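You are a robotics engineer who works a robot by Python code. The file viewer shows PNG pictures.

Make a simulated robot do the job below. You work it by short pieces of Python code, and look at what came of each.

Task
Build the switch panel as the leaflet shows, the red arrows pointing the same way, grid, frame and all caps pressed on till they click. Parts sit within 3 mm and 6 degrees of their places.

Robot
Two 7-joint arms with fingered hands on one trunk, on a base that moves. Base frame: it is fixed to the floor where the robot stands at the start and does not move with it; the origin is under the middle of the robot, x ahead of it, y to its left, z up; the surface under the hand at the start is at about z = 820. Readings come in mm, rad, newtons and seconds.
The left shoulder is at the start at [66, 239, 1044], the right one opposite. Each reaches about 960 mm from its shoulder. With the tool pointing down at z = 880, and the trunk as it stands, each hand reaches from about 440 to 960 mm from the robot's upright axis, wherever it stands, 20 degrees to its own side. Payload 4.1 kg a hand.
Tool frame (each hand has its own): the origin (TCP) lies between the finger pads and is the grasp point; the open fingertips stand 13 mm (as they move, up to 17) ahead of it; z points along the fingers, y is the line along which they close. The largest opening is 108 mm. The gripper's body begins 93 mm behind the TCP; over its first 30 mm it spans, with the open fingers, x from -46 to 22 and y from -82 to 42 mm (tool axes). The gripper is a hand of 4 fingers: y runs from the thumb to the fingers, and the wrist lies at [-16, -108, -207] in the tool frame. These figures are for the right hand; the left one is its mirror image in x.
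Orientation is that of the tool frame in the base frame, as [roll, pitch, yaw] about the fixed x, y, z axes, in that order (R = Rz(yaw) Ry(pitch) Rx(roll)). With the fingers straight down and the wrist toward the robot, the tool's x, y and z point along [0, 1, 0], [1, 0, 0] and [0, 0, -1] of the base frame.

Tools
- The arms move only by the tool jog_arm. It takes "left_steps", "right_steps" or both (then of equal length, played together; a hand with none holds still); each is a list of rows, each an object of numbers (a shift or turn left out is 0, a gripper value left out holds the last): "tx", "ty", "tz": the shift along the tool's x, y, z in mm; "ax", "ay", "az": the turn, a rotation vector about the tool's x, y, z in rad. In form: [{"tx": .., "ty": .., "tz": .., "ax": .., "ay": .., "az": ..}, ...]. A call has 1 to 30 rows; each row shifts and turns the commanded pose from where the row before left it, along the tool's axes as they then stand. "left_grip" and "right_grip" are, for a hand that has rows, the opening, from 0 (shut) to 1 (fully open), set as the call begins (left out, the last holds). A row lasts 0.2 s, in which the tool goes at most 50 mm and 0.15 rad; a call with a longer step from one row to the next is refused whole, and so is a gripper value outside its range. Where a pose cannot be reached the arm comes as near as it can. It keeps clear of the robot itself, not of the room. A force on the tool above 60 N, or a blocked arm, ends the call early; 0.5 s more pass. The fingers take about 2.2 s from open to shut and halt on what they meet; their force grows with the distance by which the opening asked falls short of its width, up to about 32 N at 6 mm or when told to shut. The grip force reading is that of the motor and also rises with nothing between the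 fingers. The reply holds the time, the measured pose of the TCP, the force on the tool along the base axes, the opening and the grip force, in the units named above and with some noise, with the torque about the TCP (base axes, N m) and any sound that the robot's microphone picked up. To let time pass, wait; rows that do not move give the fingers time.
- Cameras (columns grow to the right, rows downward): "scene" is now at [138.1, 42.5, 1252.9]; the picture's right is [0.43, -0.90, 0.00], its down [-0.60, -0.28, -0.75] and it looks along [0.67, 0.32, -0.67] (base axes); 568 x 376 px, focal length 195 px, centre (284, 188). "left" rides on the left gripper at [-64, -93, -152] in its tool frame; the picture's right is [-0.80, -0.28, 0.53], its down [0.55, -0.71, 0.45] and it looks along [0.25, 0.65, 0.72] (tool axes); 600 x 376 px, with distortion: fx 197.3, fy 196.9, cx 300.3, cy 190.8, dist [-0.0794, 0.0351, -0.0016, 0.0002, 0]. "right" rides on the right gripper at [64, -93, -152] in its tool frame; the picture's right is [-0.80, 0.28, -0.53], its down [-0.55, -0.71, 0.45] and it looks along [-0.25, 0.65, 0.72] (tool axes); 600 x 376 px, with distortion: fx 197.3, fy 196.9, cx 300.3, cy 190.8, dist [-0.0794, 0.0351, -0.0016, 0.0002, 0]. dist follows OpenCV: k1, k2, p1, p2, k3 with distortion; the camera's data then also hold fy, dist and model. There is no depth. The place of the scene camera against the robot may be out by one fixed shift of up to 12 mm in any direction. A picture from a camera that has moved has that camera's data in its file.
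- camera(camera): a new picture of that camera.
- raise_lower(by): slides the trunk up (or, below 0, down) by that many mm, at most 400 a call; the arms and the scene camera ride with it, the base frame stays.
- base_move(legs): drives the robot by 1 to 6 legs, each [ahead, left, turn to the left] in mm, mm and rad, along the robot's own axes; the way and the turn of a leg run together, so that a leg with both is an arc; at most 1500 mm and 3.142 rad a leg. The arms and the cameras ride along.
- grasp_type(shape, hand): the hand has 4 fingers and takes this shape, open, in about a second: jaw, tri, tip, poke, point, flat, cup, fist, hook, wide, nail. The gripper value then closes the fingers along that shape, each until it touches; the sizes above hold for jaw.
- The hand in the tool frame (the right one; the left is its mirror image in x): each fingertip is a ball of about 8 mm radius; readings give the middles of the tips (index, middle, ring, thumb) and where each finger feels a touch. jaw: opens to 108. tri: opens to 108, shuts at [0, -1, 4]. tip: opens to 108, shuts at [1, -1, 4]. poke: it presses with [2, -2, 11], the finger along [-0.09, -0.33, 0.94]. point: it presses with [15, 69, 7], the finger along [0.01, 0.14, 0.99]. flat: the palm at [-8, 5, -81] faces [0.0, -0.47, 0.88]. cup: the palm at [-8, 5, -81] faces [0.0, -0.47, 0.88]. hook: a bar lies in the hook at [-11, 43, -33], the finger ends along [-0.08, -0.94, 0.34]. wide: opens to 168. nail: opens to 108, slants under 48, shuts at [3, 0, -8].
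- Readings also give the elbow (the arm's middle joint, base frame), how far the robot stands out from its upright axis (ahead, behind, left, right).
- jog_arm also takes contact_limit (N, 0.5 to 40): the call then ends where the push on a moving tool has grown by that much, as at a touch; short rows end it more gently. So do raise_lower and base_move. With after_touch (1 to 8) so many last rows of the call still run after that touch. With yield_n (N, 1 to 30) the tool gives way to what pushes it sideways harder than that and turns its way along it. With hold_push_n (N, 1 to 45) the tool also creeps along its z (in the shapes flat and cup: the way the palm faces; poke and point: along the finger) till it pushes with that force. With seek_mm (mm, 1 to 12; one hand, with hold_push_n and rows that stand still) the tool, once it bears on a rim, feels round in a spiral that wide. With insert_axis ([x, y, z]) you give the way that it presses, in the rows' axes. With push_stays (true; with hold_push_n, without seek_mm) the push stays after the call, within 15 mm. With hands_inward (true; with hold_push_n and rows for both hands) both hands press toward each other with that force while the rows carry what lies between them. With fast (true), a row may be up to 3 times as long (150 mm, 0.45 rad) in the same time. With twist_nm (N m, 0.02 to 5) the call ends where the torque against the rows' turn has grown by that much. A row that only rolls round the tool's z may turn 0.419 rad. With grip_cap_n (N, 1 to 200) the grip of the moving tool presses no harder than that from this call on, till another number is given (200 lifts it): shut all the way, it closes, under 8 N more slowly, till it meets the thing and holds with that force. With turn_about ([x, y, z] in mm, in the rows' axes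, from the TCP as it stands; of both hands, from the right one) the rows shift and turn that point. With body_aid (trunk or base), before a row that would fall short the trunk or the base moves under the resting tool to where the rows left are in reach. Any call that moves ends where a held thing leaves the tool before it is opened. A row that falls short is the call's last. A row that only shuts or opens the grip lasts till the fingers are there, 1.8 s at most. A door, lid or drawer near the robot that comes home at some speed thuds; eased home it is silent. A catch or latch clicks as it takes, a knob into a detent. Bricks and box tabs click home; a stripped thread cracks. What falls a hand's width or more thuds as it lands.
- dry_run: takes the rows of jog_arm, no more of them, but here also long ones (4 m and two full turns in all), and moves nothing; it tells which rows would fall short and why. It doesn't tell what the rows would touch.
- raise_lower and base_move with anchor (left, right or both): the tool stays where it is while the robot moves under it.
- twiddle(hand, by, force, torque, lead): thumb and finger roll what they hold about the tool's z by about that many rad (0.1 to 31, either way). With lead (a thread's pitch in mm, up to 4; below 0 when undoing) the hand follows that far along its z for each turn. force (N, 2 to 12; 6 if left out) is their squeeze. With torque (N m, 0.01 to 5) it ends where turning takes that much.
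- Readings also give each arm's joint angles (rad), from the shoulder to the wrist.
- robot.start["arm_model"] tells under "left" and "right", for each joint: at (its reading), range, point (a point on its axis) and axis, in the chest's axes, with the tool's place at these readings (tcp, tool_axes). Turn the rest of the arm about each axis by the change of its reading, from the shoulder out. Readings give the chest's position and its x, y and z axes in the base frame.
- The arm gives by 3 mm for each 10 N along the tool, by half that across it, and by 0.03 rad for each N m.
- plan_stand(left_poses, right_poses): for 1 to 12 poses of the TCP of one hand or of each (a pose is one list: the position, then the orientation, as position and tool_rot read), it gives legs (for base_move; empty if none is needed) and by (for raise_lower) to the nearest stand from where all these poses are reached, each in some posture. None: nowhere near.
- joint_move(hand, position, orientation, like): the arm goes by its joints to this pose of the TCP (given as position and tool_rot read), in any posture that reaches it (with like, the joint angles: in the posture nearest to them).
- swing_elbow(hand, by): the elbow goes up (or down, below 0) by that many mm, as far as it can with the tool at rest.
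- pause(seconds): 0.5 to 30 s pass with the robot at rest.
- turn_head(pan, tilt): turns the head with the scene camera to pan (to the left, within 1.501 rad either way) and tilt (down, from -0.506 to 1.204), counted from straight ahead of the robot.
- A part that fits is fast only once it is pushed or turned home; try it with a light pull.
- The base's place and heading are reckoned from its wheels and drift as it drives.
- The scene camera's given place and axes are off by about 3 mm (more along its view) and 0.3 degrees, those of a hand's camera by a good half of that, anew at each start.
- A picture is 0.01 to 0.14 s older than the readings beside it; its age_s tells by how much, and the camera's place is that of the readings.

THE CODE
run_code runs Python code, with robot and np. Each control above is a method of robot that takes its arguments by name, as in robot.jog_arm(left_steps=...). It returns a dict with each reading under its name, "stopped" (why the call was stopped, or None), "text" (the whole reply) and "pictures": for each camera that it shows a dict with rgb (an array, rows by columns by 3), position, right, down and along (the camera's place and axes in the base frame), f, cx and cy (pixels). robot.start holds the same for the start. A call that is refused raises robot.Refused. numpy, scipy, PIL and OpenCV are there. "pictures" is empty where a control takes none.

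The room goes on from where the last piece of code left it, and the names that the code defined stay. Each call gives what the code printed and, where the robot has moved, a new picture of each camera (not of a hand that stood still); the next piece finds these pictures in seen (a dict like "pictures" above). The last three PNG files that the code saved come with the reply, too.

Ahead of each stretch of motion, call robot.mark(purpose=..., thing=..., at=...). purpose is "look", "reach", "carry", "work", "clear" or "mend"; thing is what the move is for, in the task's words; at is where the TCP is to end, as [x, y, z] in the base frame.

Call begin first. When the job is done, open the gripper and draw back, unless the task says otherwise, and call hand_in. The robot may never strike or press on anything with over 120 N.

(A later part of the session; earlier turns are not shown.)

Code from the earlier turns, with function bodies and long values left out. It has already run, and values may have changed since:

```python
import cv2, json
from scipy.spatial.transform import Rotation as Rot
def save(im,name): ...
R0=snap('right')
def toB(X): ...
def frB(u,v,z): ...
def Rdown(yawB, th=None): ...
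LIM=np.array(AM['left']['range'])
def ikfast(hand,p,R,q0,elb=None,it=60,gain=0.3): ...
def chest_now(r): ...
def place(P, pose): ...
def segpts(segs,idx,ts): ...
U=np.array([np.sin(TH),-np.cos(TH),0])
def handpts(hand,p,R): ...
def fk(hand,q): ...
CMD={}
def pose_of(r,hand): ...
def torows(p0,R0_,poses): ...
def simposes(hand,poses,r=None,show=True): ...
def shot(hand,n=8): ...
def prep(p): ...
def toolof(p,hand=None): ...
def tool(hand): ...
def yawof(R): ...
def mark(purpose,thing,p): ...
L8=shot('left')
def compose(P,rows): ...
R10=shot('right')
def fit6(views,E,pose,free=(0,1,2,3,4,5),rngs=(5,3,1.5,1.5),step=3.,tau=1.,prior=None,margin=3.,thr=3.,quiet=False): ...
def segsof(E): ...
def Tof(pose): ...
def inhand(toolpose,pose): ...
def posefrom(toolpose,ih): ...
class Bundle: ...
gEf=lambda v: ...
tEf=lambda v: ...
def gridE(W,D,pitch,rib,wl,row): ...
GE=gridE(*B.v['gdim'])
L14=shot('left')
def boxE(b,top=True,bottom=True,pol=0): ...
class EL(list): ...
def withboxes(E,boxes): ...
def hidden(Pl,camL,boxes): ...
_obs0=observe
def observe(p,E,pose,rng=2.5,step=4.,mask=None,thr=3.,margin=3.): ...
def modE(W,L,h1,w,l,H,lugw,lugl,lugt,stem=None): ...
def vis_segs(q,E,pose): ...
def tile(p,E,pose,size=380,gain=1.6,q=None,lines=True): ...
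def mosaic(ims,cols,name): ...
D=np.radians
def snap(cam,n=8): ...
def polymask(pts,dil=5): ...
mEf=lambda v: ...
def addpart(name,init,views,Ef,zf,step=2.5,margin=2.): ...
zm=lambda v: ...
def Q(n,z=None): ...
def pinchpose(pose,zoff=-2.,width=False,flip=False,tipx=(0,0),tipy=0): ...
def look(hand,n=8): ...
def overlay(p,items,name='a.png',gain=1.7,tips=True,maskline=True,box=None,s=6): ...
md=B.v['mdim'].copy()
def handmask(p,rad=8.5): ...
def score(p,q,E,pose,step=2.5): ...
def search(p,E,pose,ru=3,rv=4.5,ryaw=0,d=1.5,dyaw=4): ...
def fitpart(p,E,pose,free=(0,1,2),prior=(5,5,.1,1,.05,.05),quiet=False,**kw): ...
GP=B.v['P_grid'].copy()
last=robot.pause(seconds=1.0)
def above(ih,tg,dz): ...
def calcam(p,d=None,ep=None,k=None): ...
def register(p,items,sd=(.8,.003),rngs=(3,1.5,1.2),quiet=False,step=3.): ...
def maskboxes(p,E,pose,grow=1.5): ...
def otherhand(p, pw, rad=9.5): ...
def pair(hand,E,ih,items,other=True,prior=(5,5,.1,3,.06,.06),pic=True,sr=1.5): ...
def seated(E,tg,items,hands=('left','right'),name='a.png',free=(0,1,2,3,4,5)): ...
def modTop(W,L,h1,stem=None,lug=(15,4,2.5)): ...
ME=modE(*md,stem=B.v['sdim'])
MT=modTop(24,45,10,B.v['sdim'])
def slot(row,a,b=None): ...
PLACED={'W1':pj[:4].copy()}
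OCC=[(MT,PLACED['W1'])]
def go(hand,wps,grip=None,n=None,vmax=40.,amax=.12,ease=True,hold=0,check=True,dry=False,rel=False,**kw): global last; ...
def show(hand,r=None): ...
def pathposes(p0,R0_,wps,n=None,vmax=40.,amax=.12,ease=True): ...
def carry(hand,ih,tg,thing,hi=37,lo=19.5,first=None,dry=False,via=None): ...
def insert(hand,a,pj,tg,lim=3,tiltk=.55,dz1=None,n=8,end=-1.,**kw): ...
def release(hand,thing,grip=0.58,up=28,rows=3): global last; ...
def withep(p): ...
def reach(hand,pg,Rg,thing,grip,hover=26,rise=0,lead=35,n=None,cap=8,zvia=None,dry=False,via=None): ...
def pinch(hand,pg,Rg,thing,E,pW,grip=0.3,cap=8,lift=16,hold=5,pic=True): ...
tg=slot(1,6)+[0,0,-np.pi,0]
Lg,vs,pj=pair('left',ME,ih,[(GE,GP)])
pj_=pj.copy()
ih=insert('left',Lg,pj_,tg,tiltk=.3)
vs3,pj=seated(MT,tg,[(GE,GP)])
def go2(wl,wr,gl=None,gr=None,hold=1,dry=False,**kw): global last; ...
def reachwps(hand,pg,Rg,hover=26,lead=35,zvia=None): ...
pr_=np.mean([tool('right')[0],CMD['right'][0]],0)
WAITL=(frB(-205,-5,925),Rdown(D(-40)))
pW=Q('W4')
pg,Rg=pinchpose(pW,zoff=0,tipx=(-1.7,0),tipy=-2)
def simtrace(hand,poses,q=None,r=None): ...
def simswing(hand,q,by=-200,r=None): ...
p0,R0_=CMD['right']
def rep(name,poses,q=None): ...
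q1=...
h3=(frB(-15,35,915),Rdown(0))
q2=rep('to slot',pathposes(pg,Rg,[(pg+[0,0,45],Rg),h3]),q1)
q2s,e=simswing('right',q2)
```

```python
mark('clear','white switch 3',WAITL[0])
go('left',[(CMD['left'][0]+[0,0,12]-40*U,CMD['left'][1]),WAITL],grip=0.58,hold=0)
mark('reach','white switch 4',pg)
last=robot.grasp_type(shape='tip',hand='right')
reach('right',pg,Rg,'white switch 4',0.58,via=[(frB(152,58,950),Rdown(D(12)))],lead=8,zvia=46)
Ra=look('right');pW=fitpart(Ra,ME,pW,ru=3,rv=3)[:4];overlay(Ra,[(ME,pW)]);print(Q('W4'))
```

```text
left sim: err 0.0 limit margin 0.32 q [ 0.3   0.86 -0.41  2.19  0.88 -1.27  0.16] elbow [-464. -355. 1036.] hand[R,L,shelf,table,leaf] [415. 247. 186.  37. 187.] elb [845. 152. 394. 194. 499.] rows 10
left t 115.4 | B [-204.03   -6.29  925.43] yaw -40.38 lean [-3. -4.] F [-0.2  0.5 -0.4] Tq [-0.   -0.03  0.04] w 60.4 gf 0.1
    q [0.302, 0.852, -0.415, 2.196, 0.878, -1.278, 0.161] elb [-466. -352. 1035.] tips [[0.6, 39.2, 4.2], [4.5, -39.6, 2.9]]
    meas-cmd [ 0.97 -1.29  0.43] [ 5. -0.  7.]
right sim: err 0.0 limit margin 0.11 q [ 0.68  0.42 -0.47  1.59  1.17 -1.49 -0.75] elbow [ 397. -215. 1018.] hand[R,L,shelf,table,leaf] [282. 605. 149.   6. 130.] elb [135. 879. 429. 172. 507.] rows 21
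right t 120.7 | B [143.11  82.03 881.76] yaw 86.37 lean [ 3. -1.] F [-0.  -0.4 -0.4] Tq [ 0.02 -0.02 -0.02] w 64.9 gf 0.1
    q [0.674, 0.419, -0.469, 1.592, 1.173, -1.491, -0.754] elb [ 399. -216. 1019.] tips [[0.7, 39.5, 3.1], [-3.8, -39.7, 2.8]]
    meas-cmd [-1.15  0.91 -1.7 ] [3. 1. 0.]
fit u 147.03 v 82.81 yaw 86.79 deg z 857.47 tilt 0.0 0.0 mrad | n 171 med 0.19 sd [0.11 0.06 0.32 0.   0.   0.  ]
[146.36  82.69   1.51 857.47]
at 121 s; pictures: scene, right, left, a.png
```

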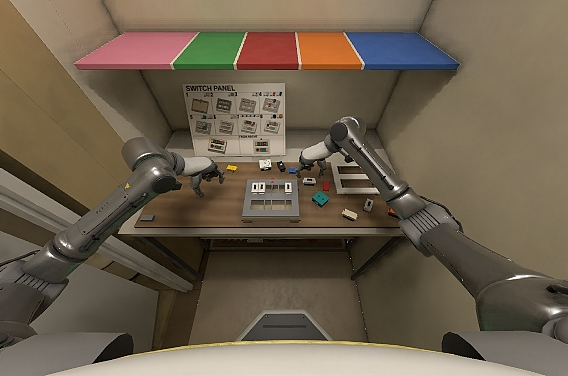

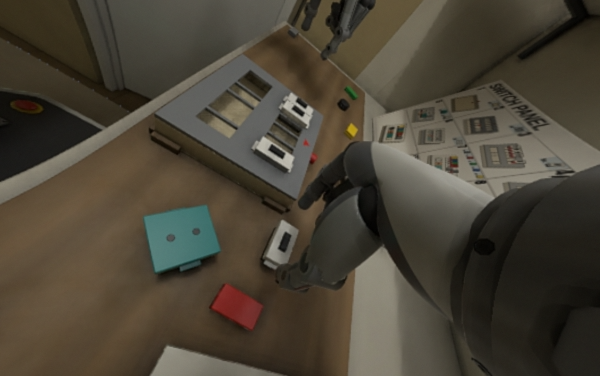

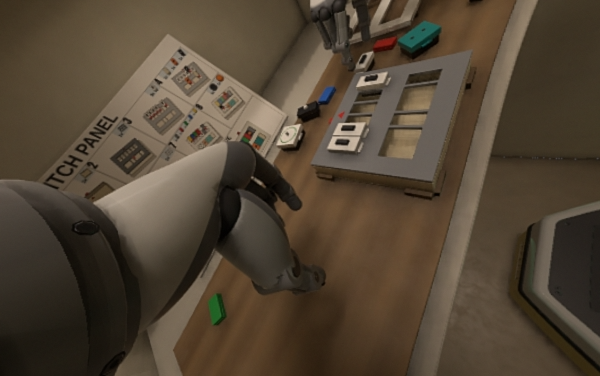

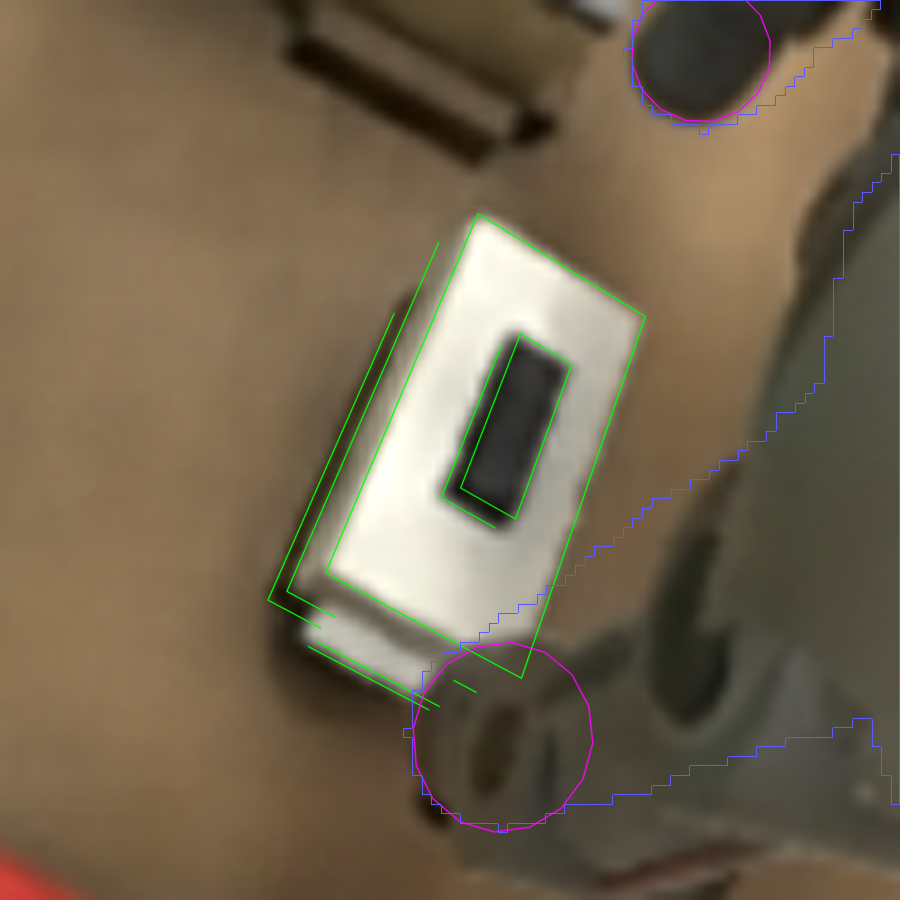

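```python
def pinch(hand,pg,Rg,thing,E,pW,grip=0.3,cap=8,hold=5,pic=True,pre=None):
    mark('reach',thing,pg)
    pm,Rm=tool(hand);dz=.6*(pm[2]-CMD[hand][0][2])
    r=go(hand,[(pg+[0,0,14+dz],Rg),(pg+[0,0,dz],Rg)],n=3,ease=False,rel=True,contact_limit=5,check=False,grip=pre)
    if r['stopped']: print('STOPPED on the way down');return None,None
    go(hand,[],grip=grip,grip_cap_n=cap,hold=hold)
    Lc=look(hand);pWc=fitpart(Lc,E,pW);ih=inhand(toolof(Lc),pWc);print('in hand',ih[0])
    if pic: overlay(Lc,[(E,pWc)])
    return Lc,ih
pg,Rg=pinchpose(pW,zoff=1.0,tipx=(-1.4,0),tipy=0)
Rc_,ih=pinch('right',pg,Rg,'white switch 4',ME,pW,pre=0.535)
```

```text
right t 122.0 | B [146.05  80.25 859.05] yaw 86.88 lean [-6. -3.] F [ 0.2  0.6 -0.2] Tq [-0.    0.02  0.03] w 59.3 gf 0.1
    q [0.654, 0.414, -0.478, 1.553, 1.175, -1.457, -0.805] elb [ 397. -224. 1010.] tips [[-0.4, 36.8, 4.0], [-3.2, -36.8, 2.8]]
   >> right_touch: [[4.9, 49.9, -7.7], -, -, -]
    meas-cmd [-1.42 -0.71  0.25] [-3.  3. -2.]
right t 124.3 | B [146.24  80.34 859.66] yaw 86.89 lean [-7. -1.] F [-0.4  0.4  2.8] Tq [ 0.04  0.01 -0.03] w 39.8 gf 8.0
    q [0.654, 0.414, -0.476, 1.555, 1.175, -1.457, -0.806] elb [ 399. -220. 1011.] tips [[-0.1, 26.0, 3.6], [-2.3, -29.5, 2.8]]
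   >> right_mean force: [0.22, 0.23, 0.94]
   >> right_touch: [[0.1, 21.6, 6.1], -, -, [-3.2, -23.2, 2.4]]
    meas-cmd [-0.51 -0.27  0.73] [-3.  1. -1.]
fit u 147.70 v 82.23 yaw 87.39 deg z 857.47 tilt 0.0 0.0 mrad | n 137 med 0.18 sd [0.16 0.06 0.32 0.   0.   0.  ]
in hand [-1.97 -1.37  2.18]
at 124 s; pictures: scene, right, a.png
```

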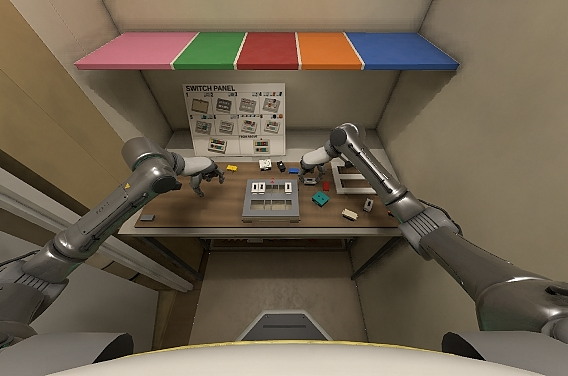

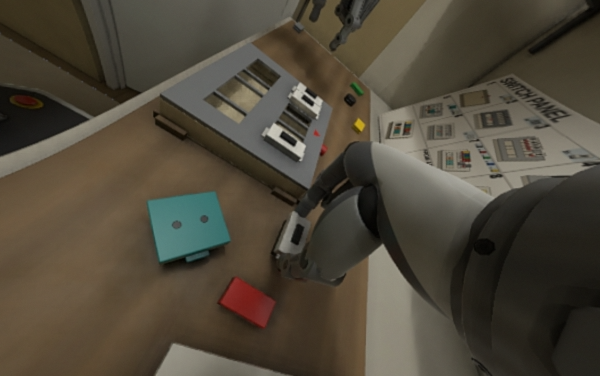

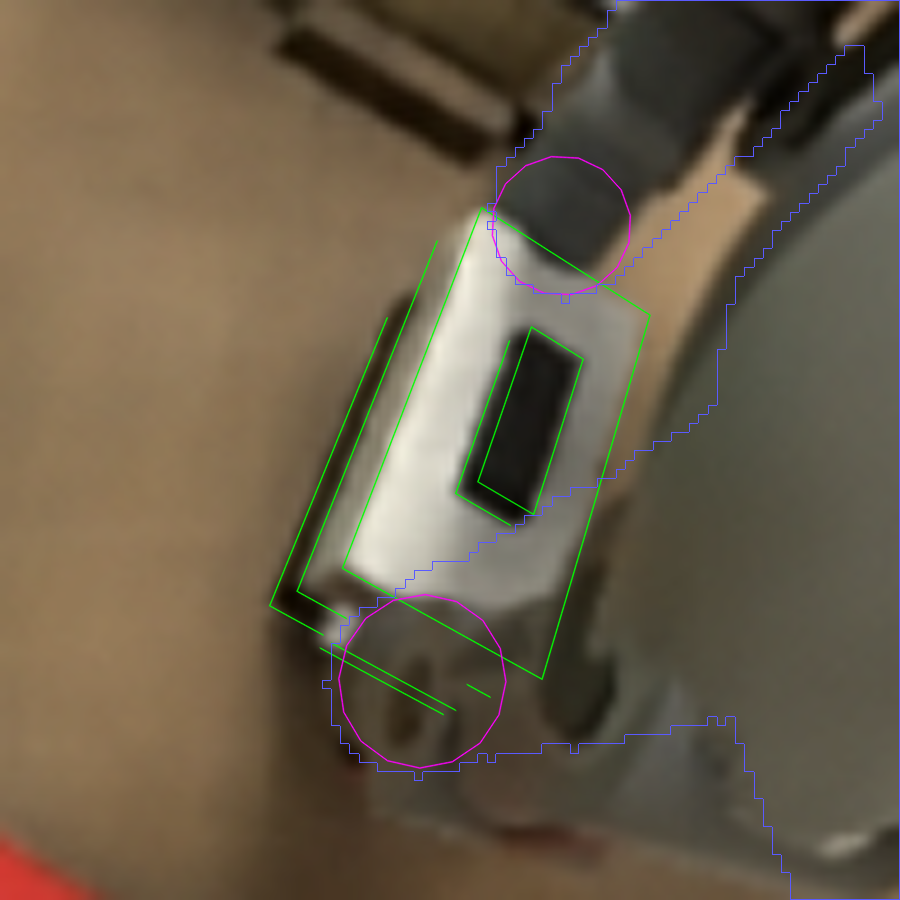

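```python
tg=slot(1,3)
def carry(hand,ih,tg,thing,hi=37,lo=19.5,first=None,dry=False,via=None,drift=12):
    p0,R0_=CMD[hand];h1=above(ih,tg,hi);h2=above(ih,tg,lo);d=h1[0]-p0;d[2]=0;d/=np.linalg.norm(d)
    up=max(h1[0][2]-p0[2]-8,0) if first is None else first
    wps=[(p0+[0,0,up]+drift*d,R0_,22)]+(via or [])+[(h1[0]-25*d+[0,0,4],h1[1]),(h1[0],h1[1],20),(h2[0],h2[1],8)]
    if not dry: mark('carry',thing,above(ih,tg,0)[0])
    return go(hand,wps,hold=1,dry=dry)
carry('right',ih,tg,'white switch 4',first=54,drift=2)
Rg_,vs,pj=pair('right',ME,ih,[(GE,GP)]);print(tg,inhand(toolof(Rg_),pj)[0])
```

```text
right sim: err 0.0 limit margin 0.30 q [ 0.51 -0.1  -0.74  1.67 -0.23 -1.66  0.85] elbow [ 210. -288.  949.] hand[R,L,shelf,table,leaf] [288. 432. 173.   0. 121.] elb [138. 753. 422. 162. 505.] rows 23
right t 129.4 | B [-18.53  32.97 897.08] yaw -0.39 lean [1. 8.] F [ 0.1 -0.3 -0.3] Tq [-0.01 -0.02  0.03] w 39.6 gf 8.2
    q [0.74, 0.183, -1.056, 1.758, 0.11, -1.684, 1.272] elb [ 292. -210. 1001.] tips [[-0.1, 26.0, 3.6], [-3.7, -29.9, 3.5]]
   >> right_touch: [[-0.1, 20.9, 4.7], -, -, [-2.9, -24.1, 2.6]]
    meas-cmd [-1.77  0.23 -1.23] [-1. -2. -2.]
reg right [-0.38  1.   -0.25] [ 0.54 -0.32  0.41] n 285 med 0.13
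reg left [ 0.46 -0.65 -1.58] [-0.91  0.57 -1.85] n 386 med 0.14
fit u -16.55 v 30.56 yaw -0.17 deg z 893.94 tilt -8.6 -18.2 mrad | n 265 med 0.20 sd [ 0.13  0.18  0.35  0.23 11.98  8.53]
[-14.81  31.36  -0.   876.62] [-1.99 -2.42  3.12]
at 129 s; pictures: scene, right, a.png
```

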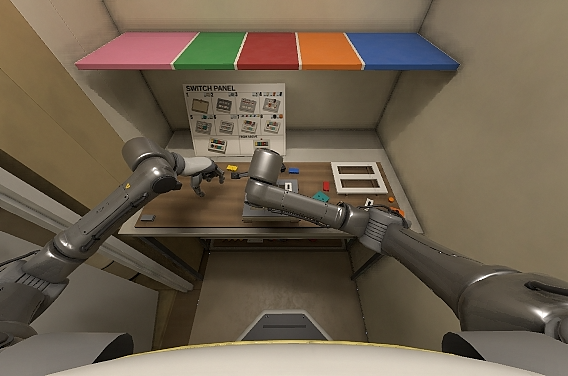

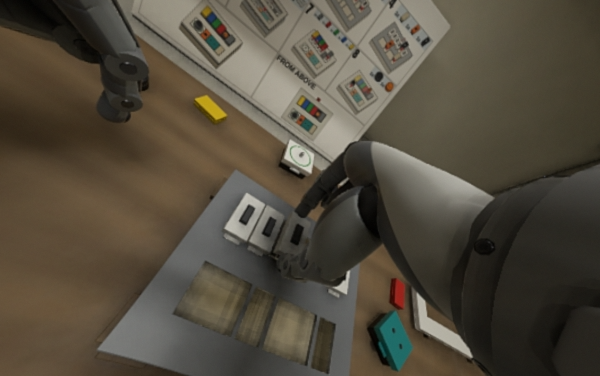

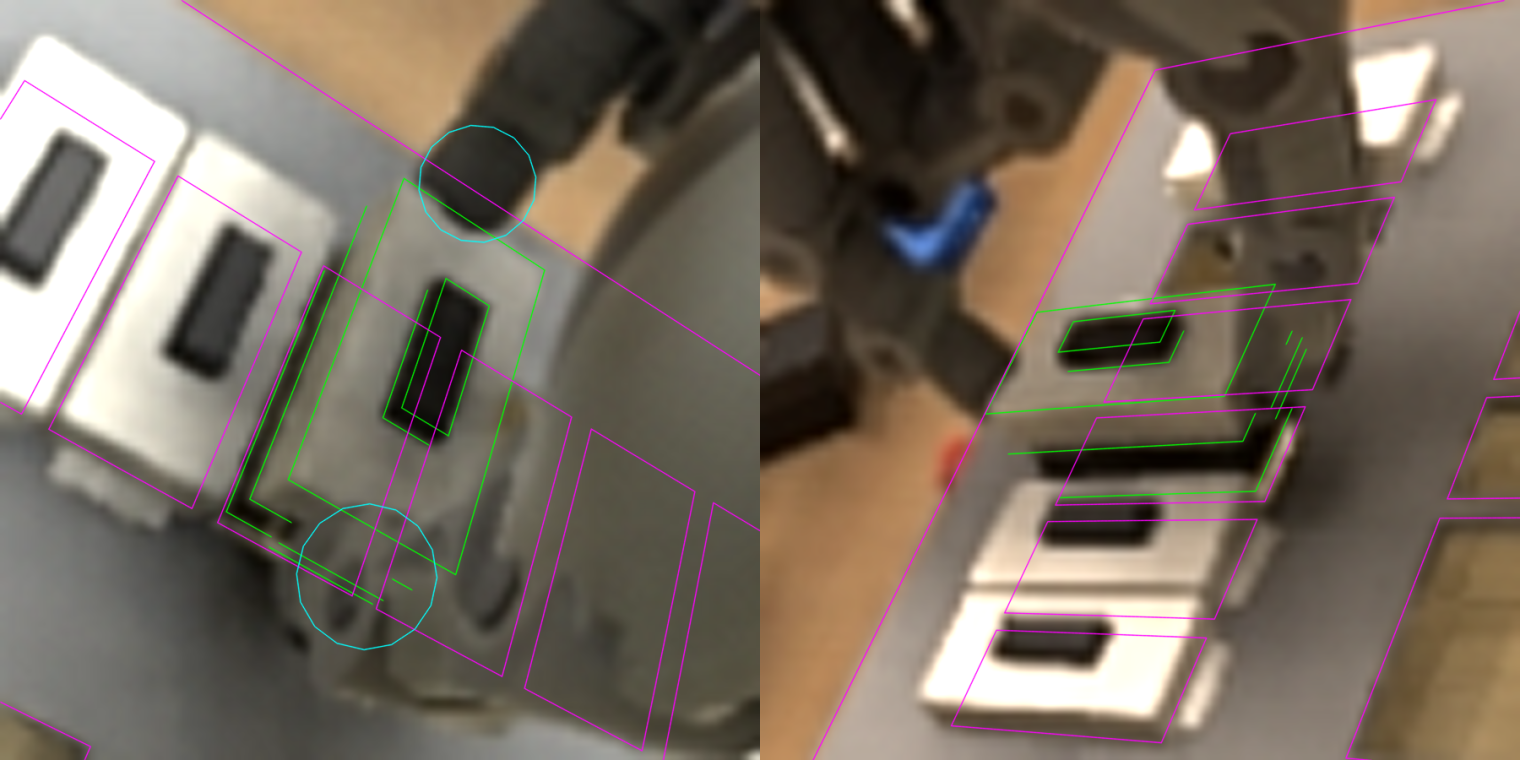

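```python
def observe(p,E,pose,rng=2.5,step=4.,mask=None,thr=3.,margin=3.):
    o=_obs0(p,E,pose,rng,step,mask,thr,margin)
    if hasattr(E,'boxes') and len(o['idx']):
        pp,Rp=Tof(pose);camL=Rp.T@(p['position']-pp);Pl=segpts(segsof(E),o['idx'],o['ts'])
        k=~hidden(Pl,camL,E.boxes);X=place(Pl,pose)
        for E_,ps in p.get('occ',[]):
            if np.linalg.norm(np.array(ps)[[0,1,3]]-np.array(pose)[[0,1,3]])<4: continue
            p2,R2=Tof(ps);bx=E_.boxes+np.array([-.8,.8,-.8,.8,0,.8])
            k&=~hidden((X-p2)@R2,R2.T@(p['position']-p2),bx)
        o={a:b[k] for a,b in o.items()}
    return o
def look(hand,n=8):
    p=shot(hand,n);prep(p);p['mask']=handmask(p);p['occ']=list(OCC);return p
for p in vs: p['occ']=list(OCC)
pj=fit6(vs,ME,pj,rngs=(1.6,1.2,1.1),step=1.5,margin=1.5,tau=0,prior=(5,5,.1,3,.06,.06))
pj_=pj.copy();pj_[5]*=.7
ih=insert('right',Rg_,pj_,tg,tiltk=.3)
Rh,vs,pj=pair('right',MT,ih,[(GE,GP)]);print(tg)
```

```text
fit u -16.43 v 30.60 yaw -0.26 deg z 893.88 tilt -17.6 -15.1 mrad | n 223 med 0.16 sd [ 0.14  0.19  0.37  0.24 12.34  8.58]
right t 131.8 | B [-16.07  33.8  880.47] yaw -0.51 lean [ 3. 16.] F [-0.5  0.3  0.3] Tq [-0.04  0.    0.  ] w 41.1 gf 7.5
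    q [0.728, 0.194, -1.084, 1.735, 0.094, -1.642, 1.293] elb [ 298. -211.  999.] tips [[-0.1, 26.0, 3.6], [-2.8, -30.8, 3.2]]
   >> right_touch: [[0.2, 20.7, 5.5], -, -, [-1.8, -25.3, 3.8]]
   >> stopped in row 8 (right hand): the force on the tool changed by as much as was asked; the commanded pose now lies on the row's line, as far along as the tool got
reg right [-1.09  0.48 -0.31] [-0.01 -1.67 -0.64] n 260 med 0.12
reg left [ 0.46 -0.69 -1.46] [-0.8   0.67 -1.94] n 384 med 0.15
fit u -14.78 v 31.01 yaw -0.11 deg z 877.37 tilt -27.1 0.8 mrad | n 167 med 0.11 sd [ 0.17  0.21  0.41  0.26 11.39  9.91]
[-14.81  31.36  -0.   876.62]
at 132 s; pictures: scene, right, a.png
```

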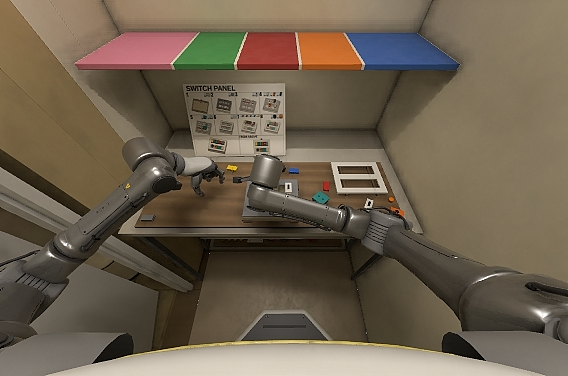

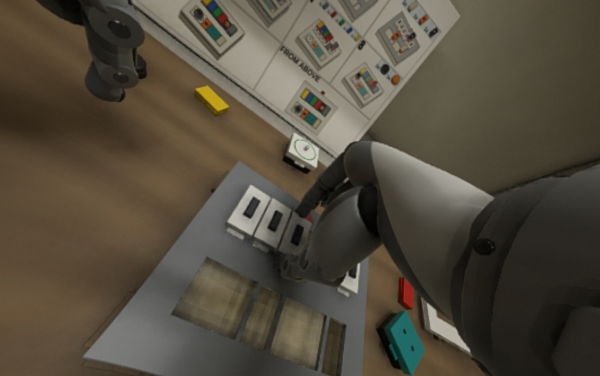

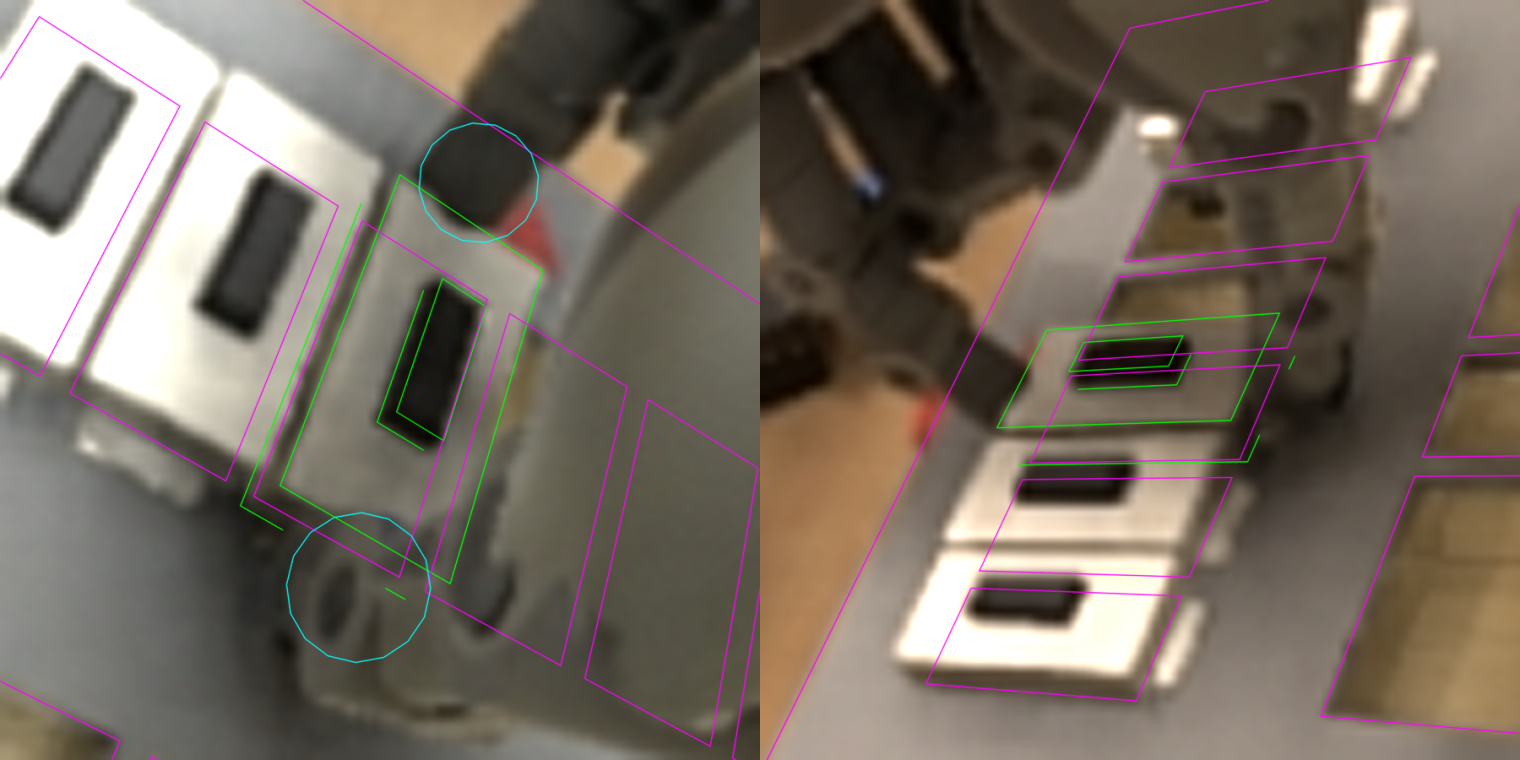

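```python
release('right','white switch 4')
vs4,pj=seated(MT,tg,[(GE,GP)],hands=('right','left'));PLACED['W4']=pj[:4].copy();OCC.append((MT,PLACED['W4']))
MB=modE(*md);md2=md.copy();md2[0]=49;md2[3]=43.5;md2[6]=15;MW=modE(*md2)
Lx=vs3[0]
def multi(name,views,E,init,ru=4.5,ryaw=8):
    vv=[withep(p) for p in views]
    ps=np.r_[init,0,0]
    best=[]
    for a in np.arange(-ru,ru+.1,1.5):
        for b in np.arange(-ru,ru+.1,1.5):
            for y in np.arange(-ryaw,ryaw+.1,4):
                t_=ps+[a,b,D(y),0,0,0];best.append((score(vv[0],calcam(vv[0],None,vv[0]['ep']),E,t_,4),t_))
    ps=max(best,key=lambda x:x[0])[1];print(name,end=' ')
    ps=fit6(vv,E,ps,free=(0,1,2),rngs=(2.5,1.6,1.2),step=1.5,margin=1.5,tau=0)[:4];PART[name]=ps
    return [tile(p,E,ps,size=300) for p in views]
PART={};ims=[]
ims+=multi('W5',[R10,R0,Lx],ME,[352,-30,D(-30),857.5])
ims+=multi('beige',[R10,Lx],MB,[270,-70,D(52),857.5])
ims+=multi('orange',[Lx,R0],MB,[440,-62,D(65),857.5],ru=6)
ims+=multi('teal',[Ra,R10,Lx],MW,[181,-4,D(-43),857.5])
ims+=multi('black',[L8,L14,Lx],MB,[33,166,D(22),857.5])
ims+=multi('dial',[Rh,L8],MW,[-35,176,D(10),857.5])
mosaic(ims,5,'b.png')
```

```text
right t 134.2 | B [-16.41  30.64 909.83] yaw -0.51 lean [ 1. 18.] F [ 0.5 -0.4  0.2] Tq [ 0.    0.   -0.02] w 63.8 gf 0.0
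    q [0.763, 0.202, -1.066, 1.791, 0.129, -1.705, 1.295] elb [ 299. -201. 1008.] tips [[0.3, 39.0, 4.5], [-4.3, -39.4, 3.2]]
reg right [-0.55  1.18  1.02] [ 1.22 -2.24  0.21] n 320 med 0.13
reg left [ 0.5  -0.55 -1.58] [-0.43  0.26 -1.8 ] n 427 med 0.13
fit u -14.47 v 30.84 yaw 0.36 deg z 876.37 tilt -45.7 -5.6 mrad | n 231 med 0.13 sd [0.14 0.16 0.4  0.23 9.98 7.36]
   target [-14.81  31.36  -0.   876.62]
W5 fit u 354.18 v -31.42 yaw -28.17 deg z 857.50 tilt 0.0 0.0 mrad | n 589 med 0.25 sd [0.07 0.09 0.33 0.   0.   0.  ]
beige fit u 277.19 v -72.14 yaw 60.31 deg z 857.50 tilt 0.0 0.0 mrad | n 312 med 0.22 sd [0.13 0.09 0.32 0.   0.   0.  ]
orange fit u 446.01 v -62.40 yaw 65.63 deg z 857.50 tilt 0.0 0.0 mrad | n 252 med 0.28 sd [0.2  0.17 0.74 0.   0.   0.  ]
teal fit u 181.32 v -2.62 yaw -46.24 deg z 857.50 tilt 0.0 0.0 mrad | n 620 med 0.24 sd [0.05 0.05 0.15 0.   0.   0.  ]
black fit u 32.12 v 166.95 yaw 23.70 deg z 857.50 tilt 0.0 0.0 mrad | n 434 med 0.44 sd [0.08 0.1  0.38 0.   0.   0.  ]
dial fit u -34.80 v 177.73 yaw 8.36 deg z 857.50 tilt 0.0 0.0 mrad | n 411 med 0.38 sd [0.08 0.1  0.29 0.   0.   0.  ]
at 134 s; pictures: scene, right, a.png, b.png
```

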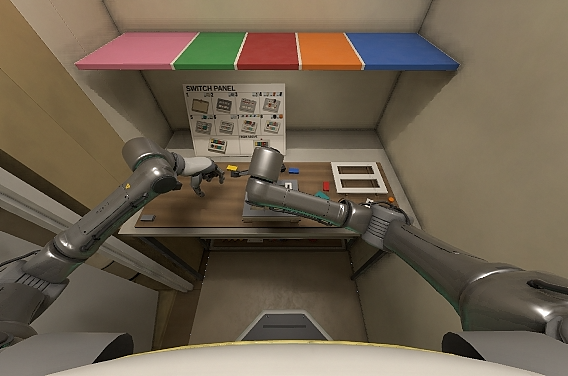

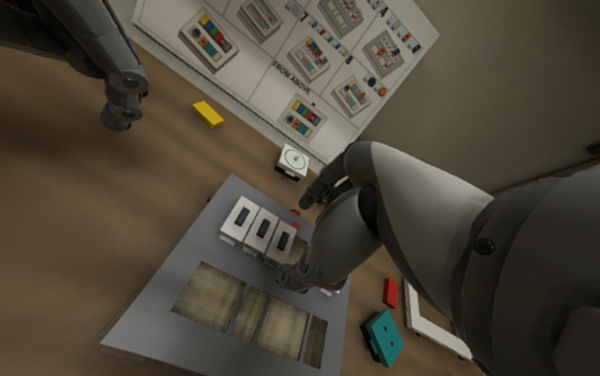

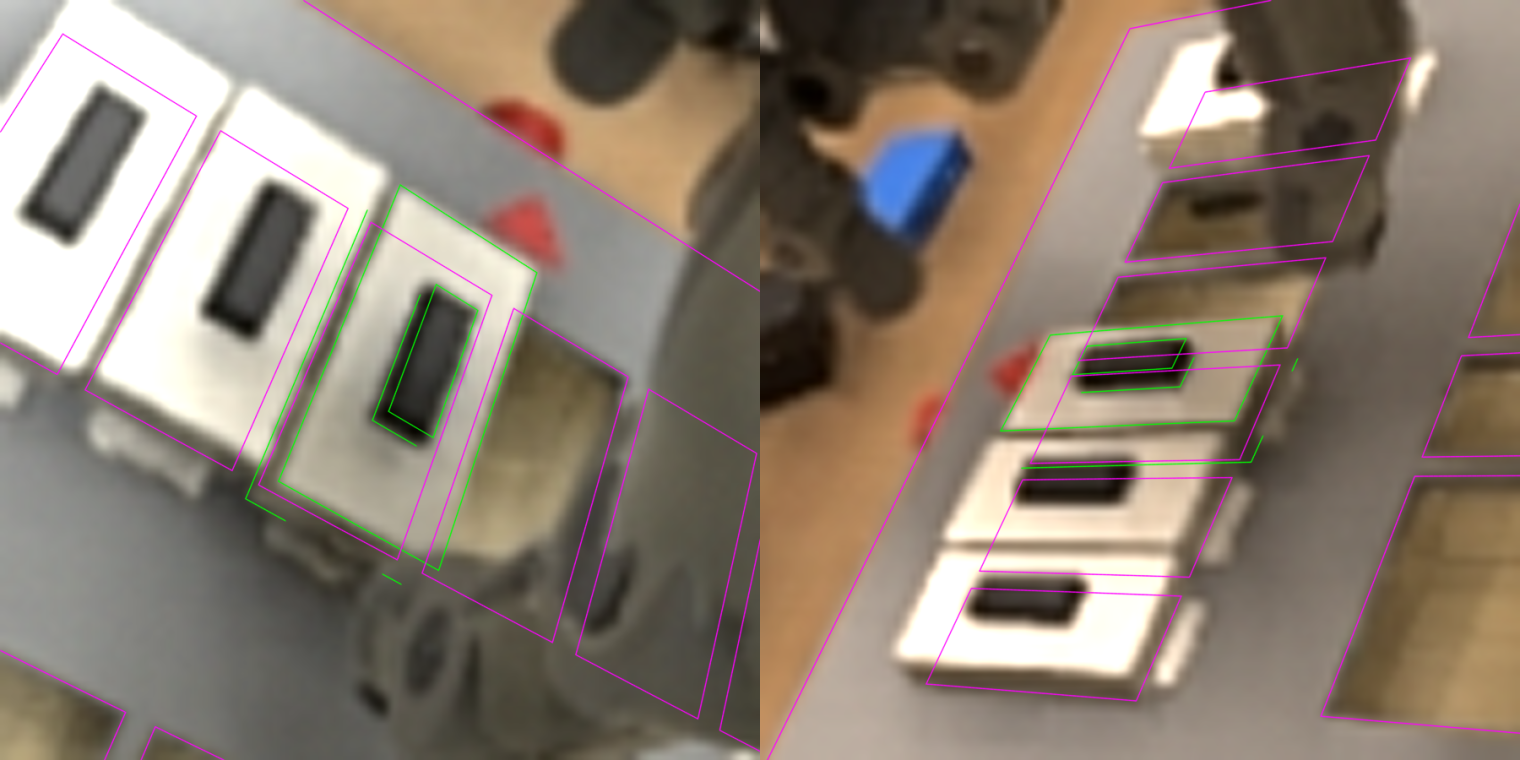

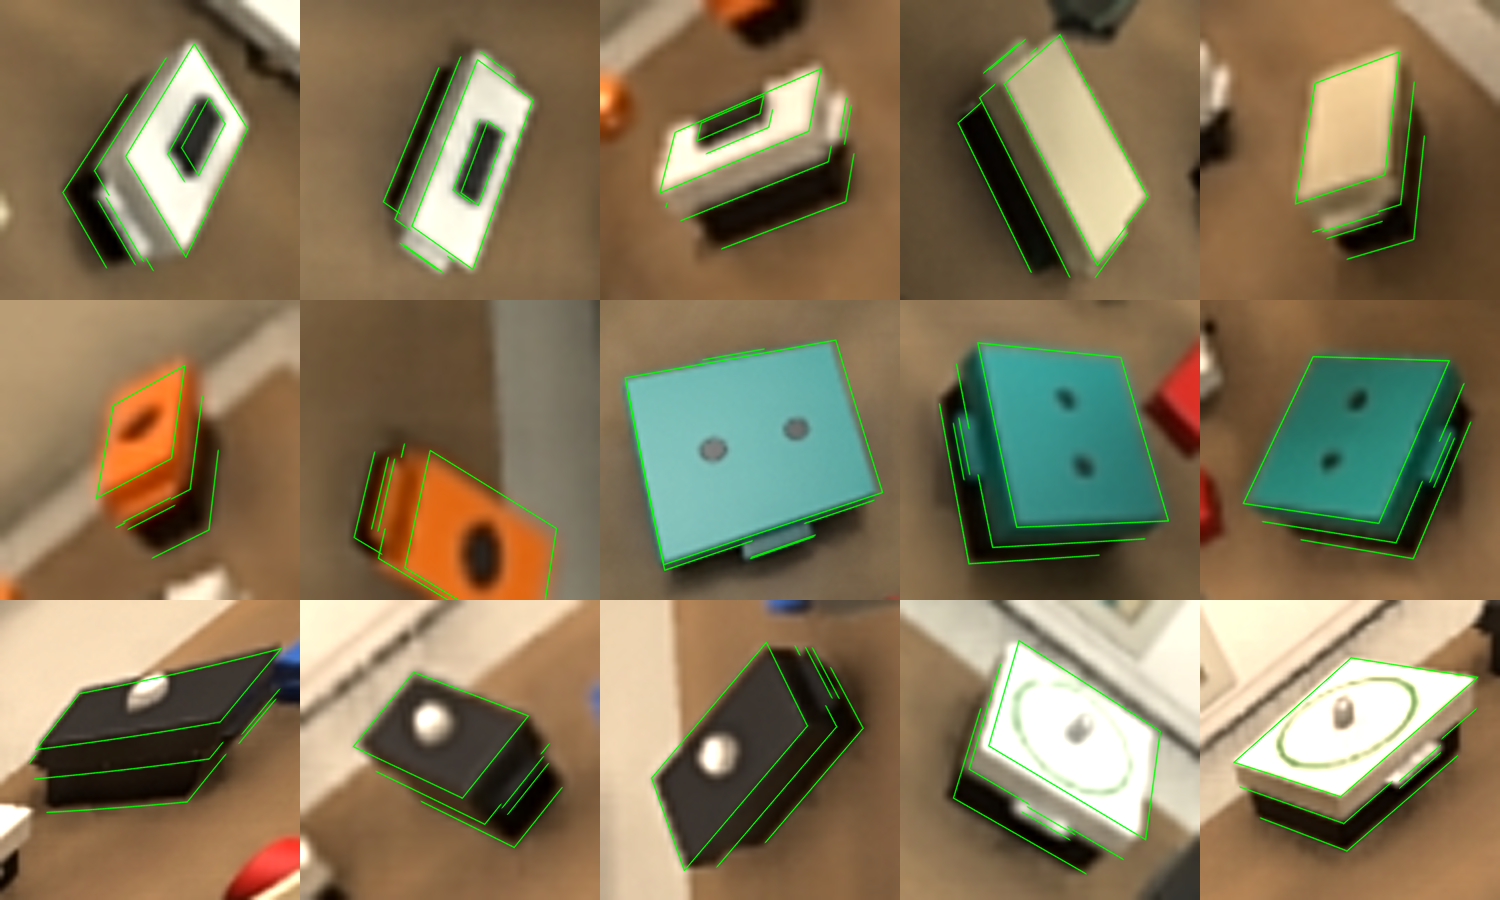

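```python
import inspect
names=['go','go2','reachwps','reach','pinchpose','pinch','carry','pair','insert','release','seated','look','fitpart','overlay','simtrace','simswing','rep','simposes','mark','show','tool','toolof','inhand','toolfor','above','posefrom','slot']
from PIL import Image
S=shot('scene',8);Lq=shot('left',8);Rq=shot('right',8)
def up2(p,s=2,gain=1.3):
    im=np.clip(p['rgb'].astype(float)*gain,0,255).astype(np.uint8);return cv2.resize(im,None,fx=s,fy=s,interpolation=cv2.INTER_CUBIC)
save(up2(S,2.4),'a.png');save(up2(Lq),'b.png');save(up2(Rq),'c.png')
```

```text
at 134 s; pictures: a.png, b.png, c.png
```

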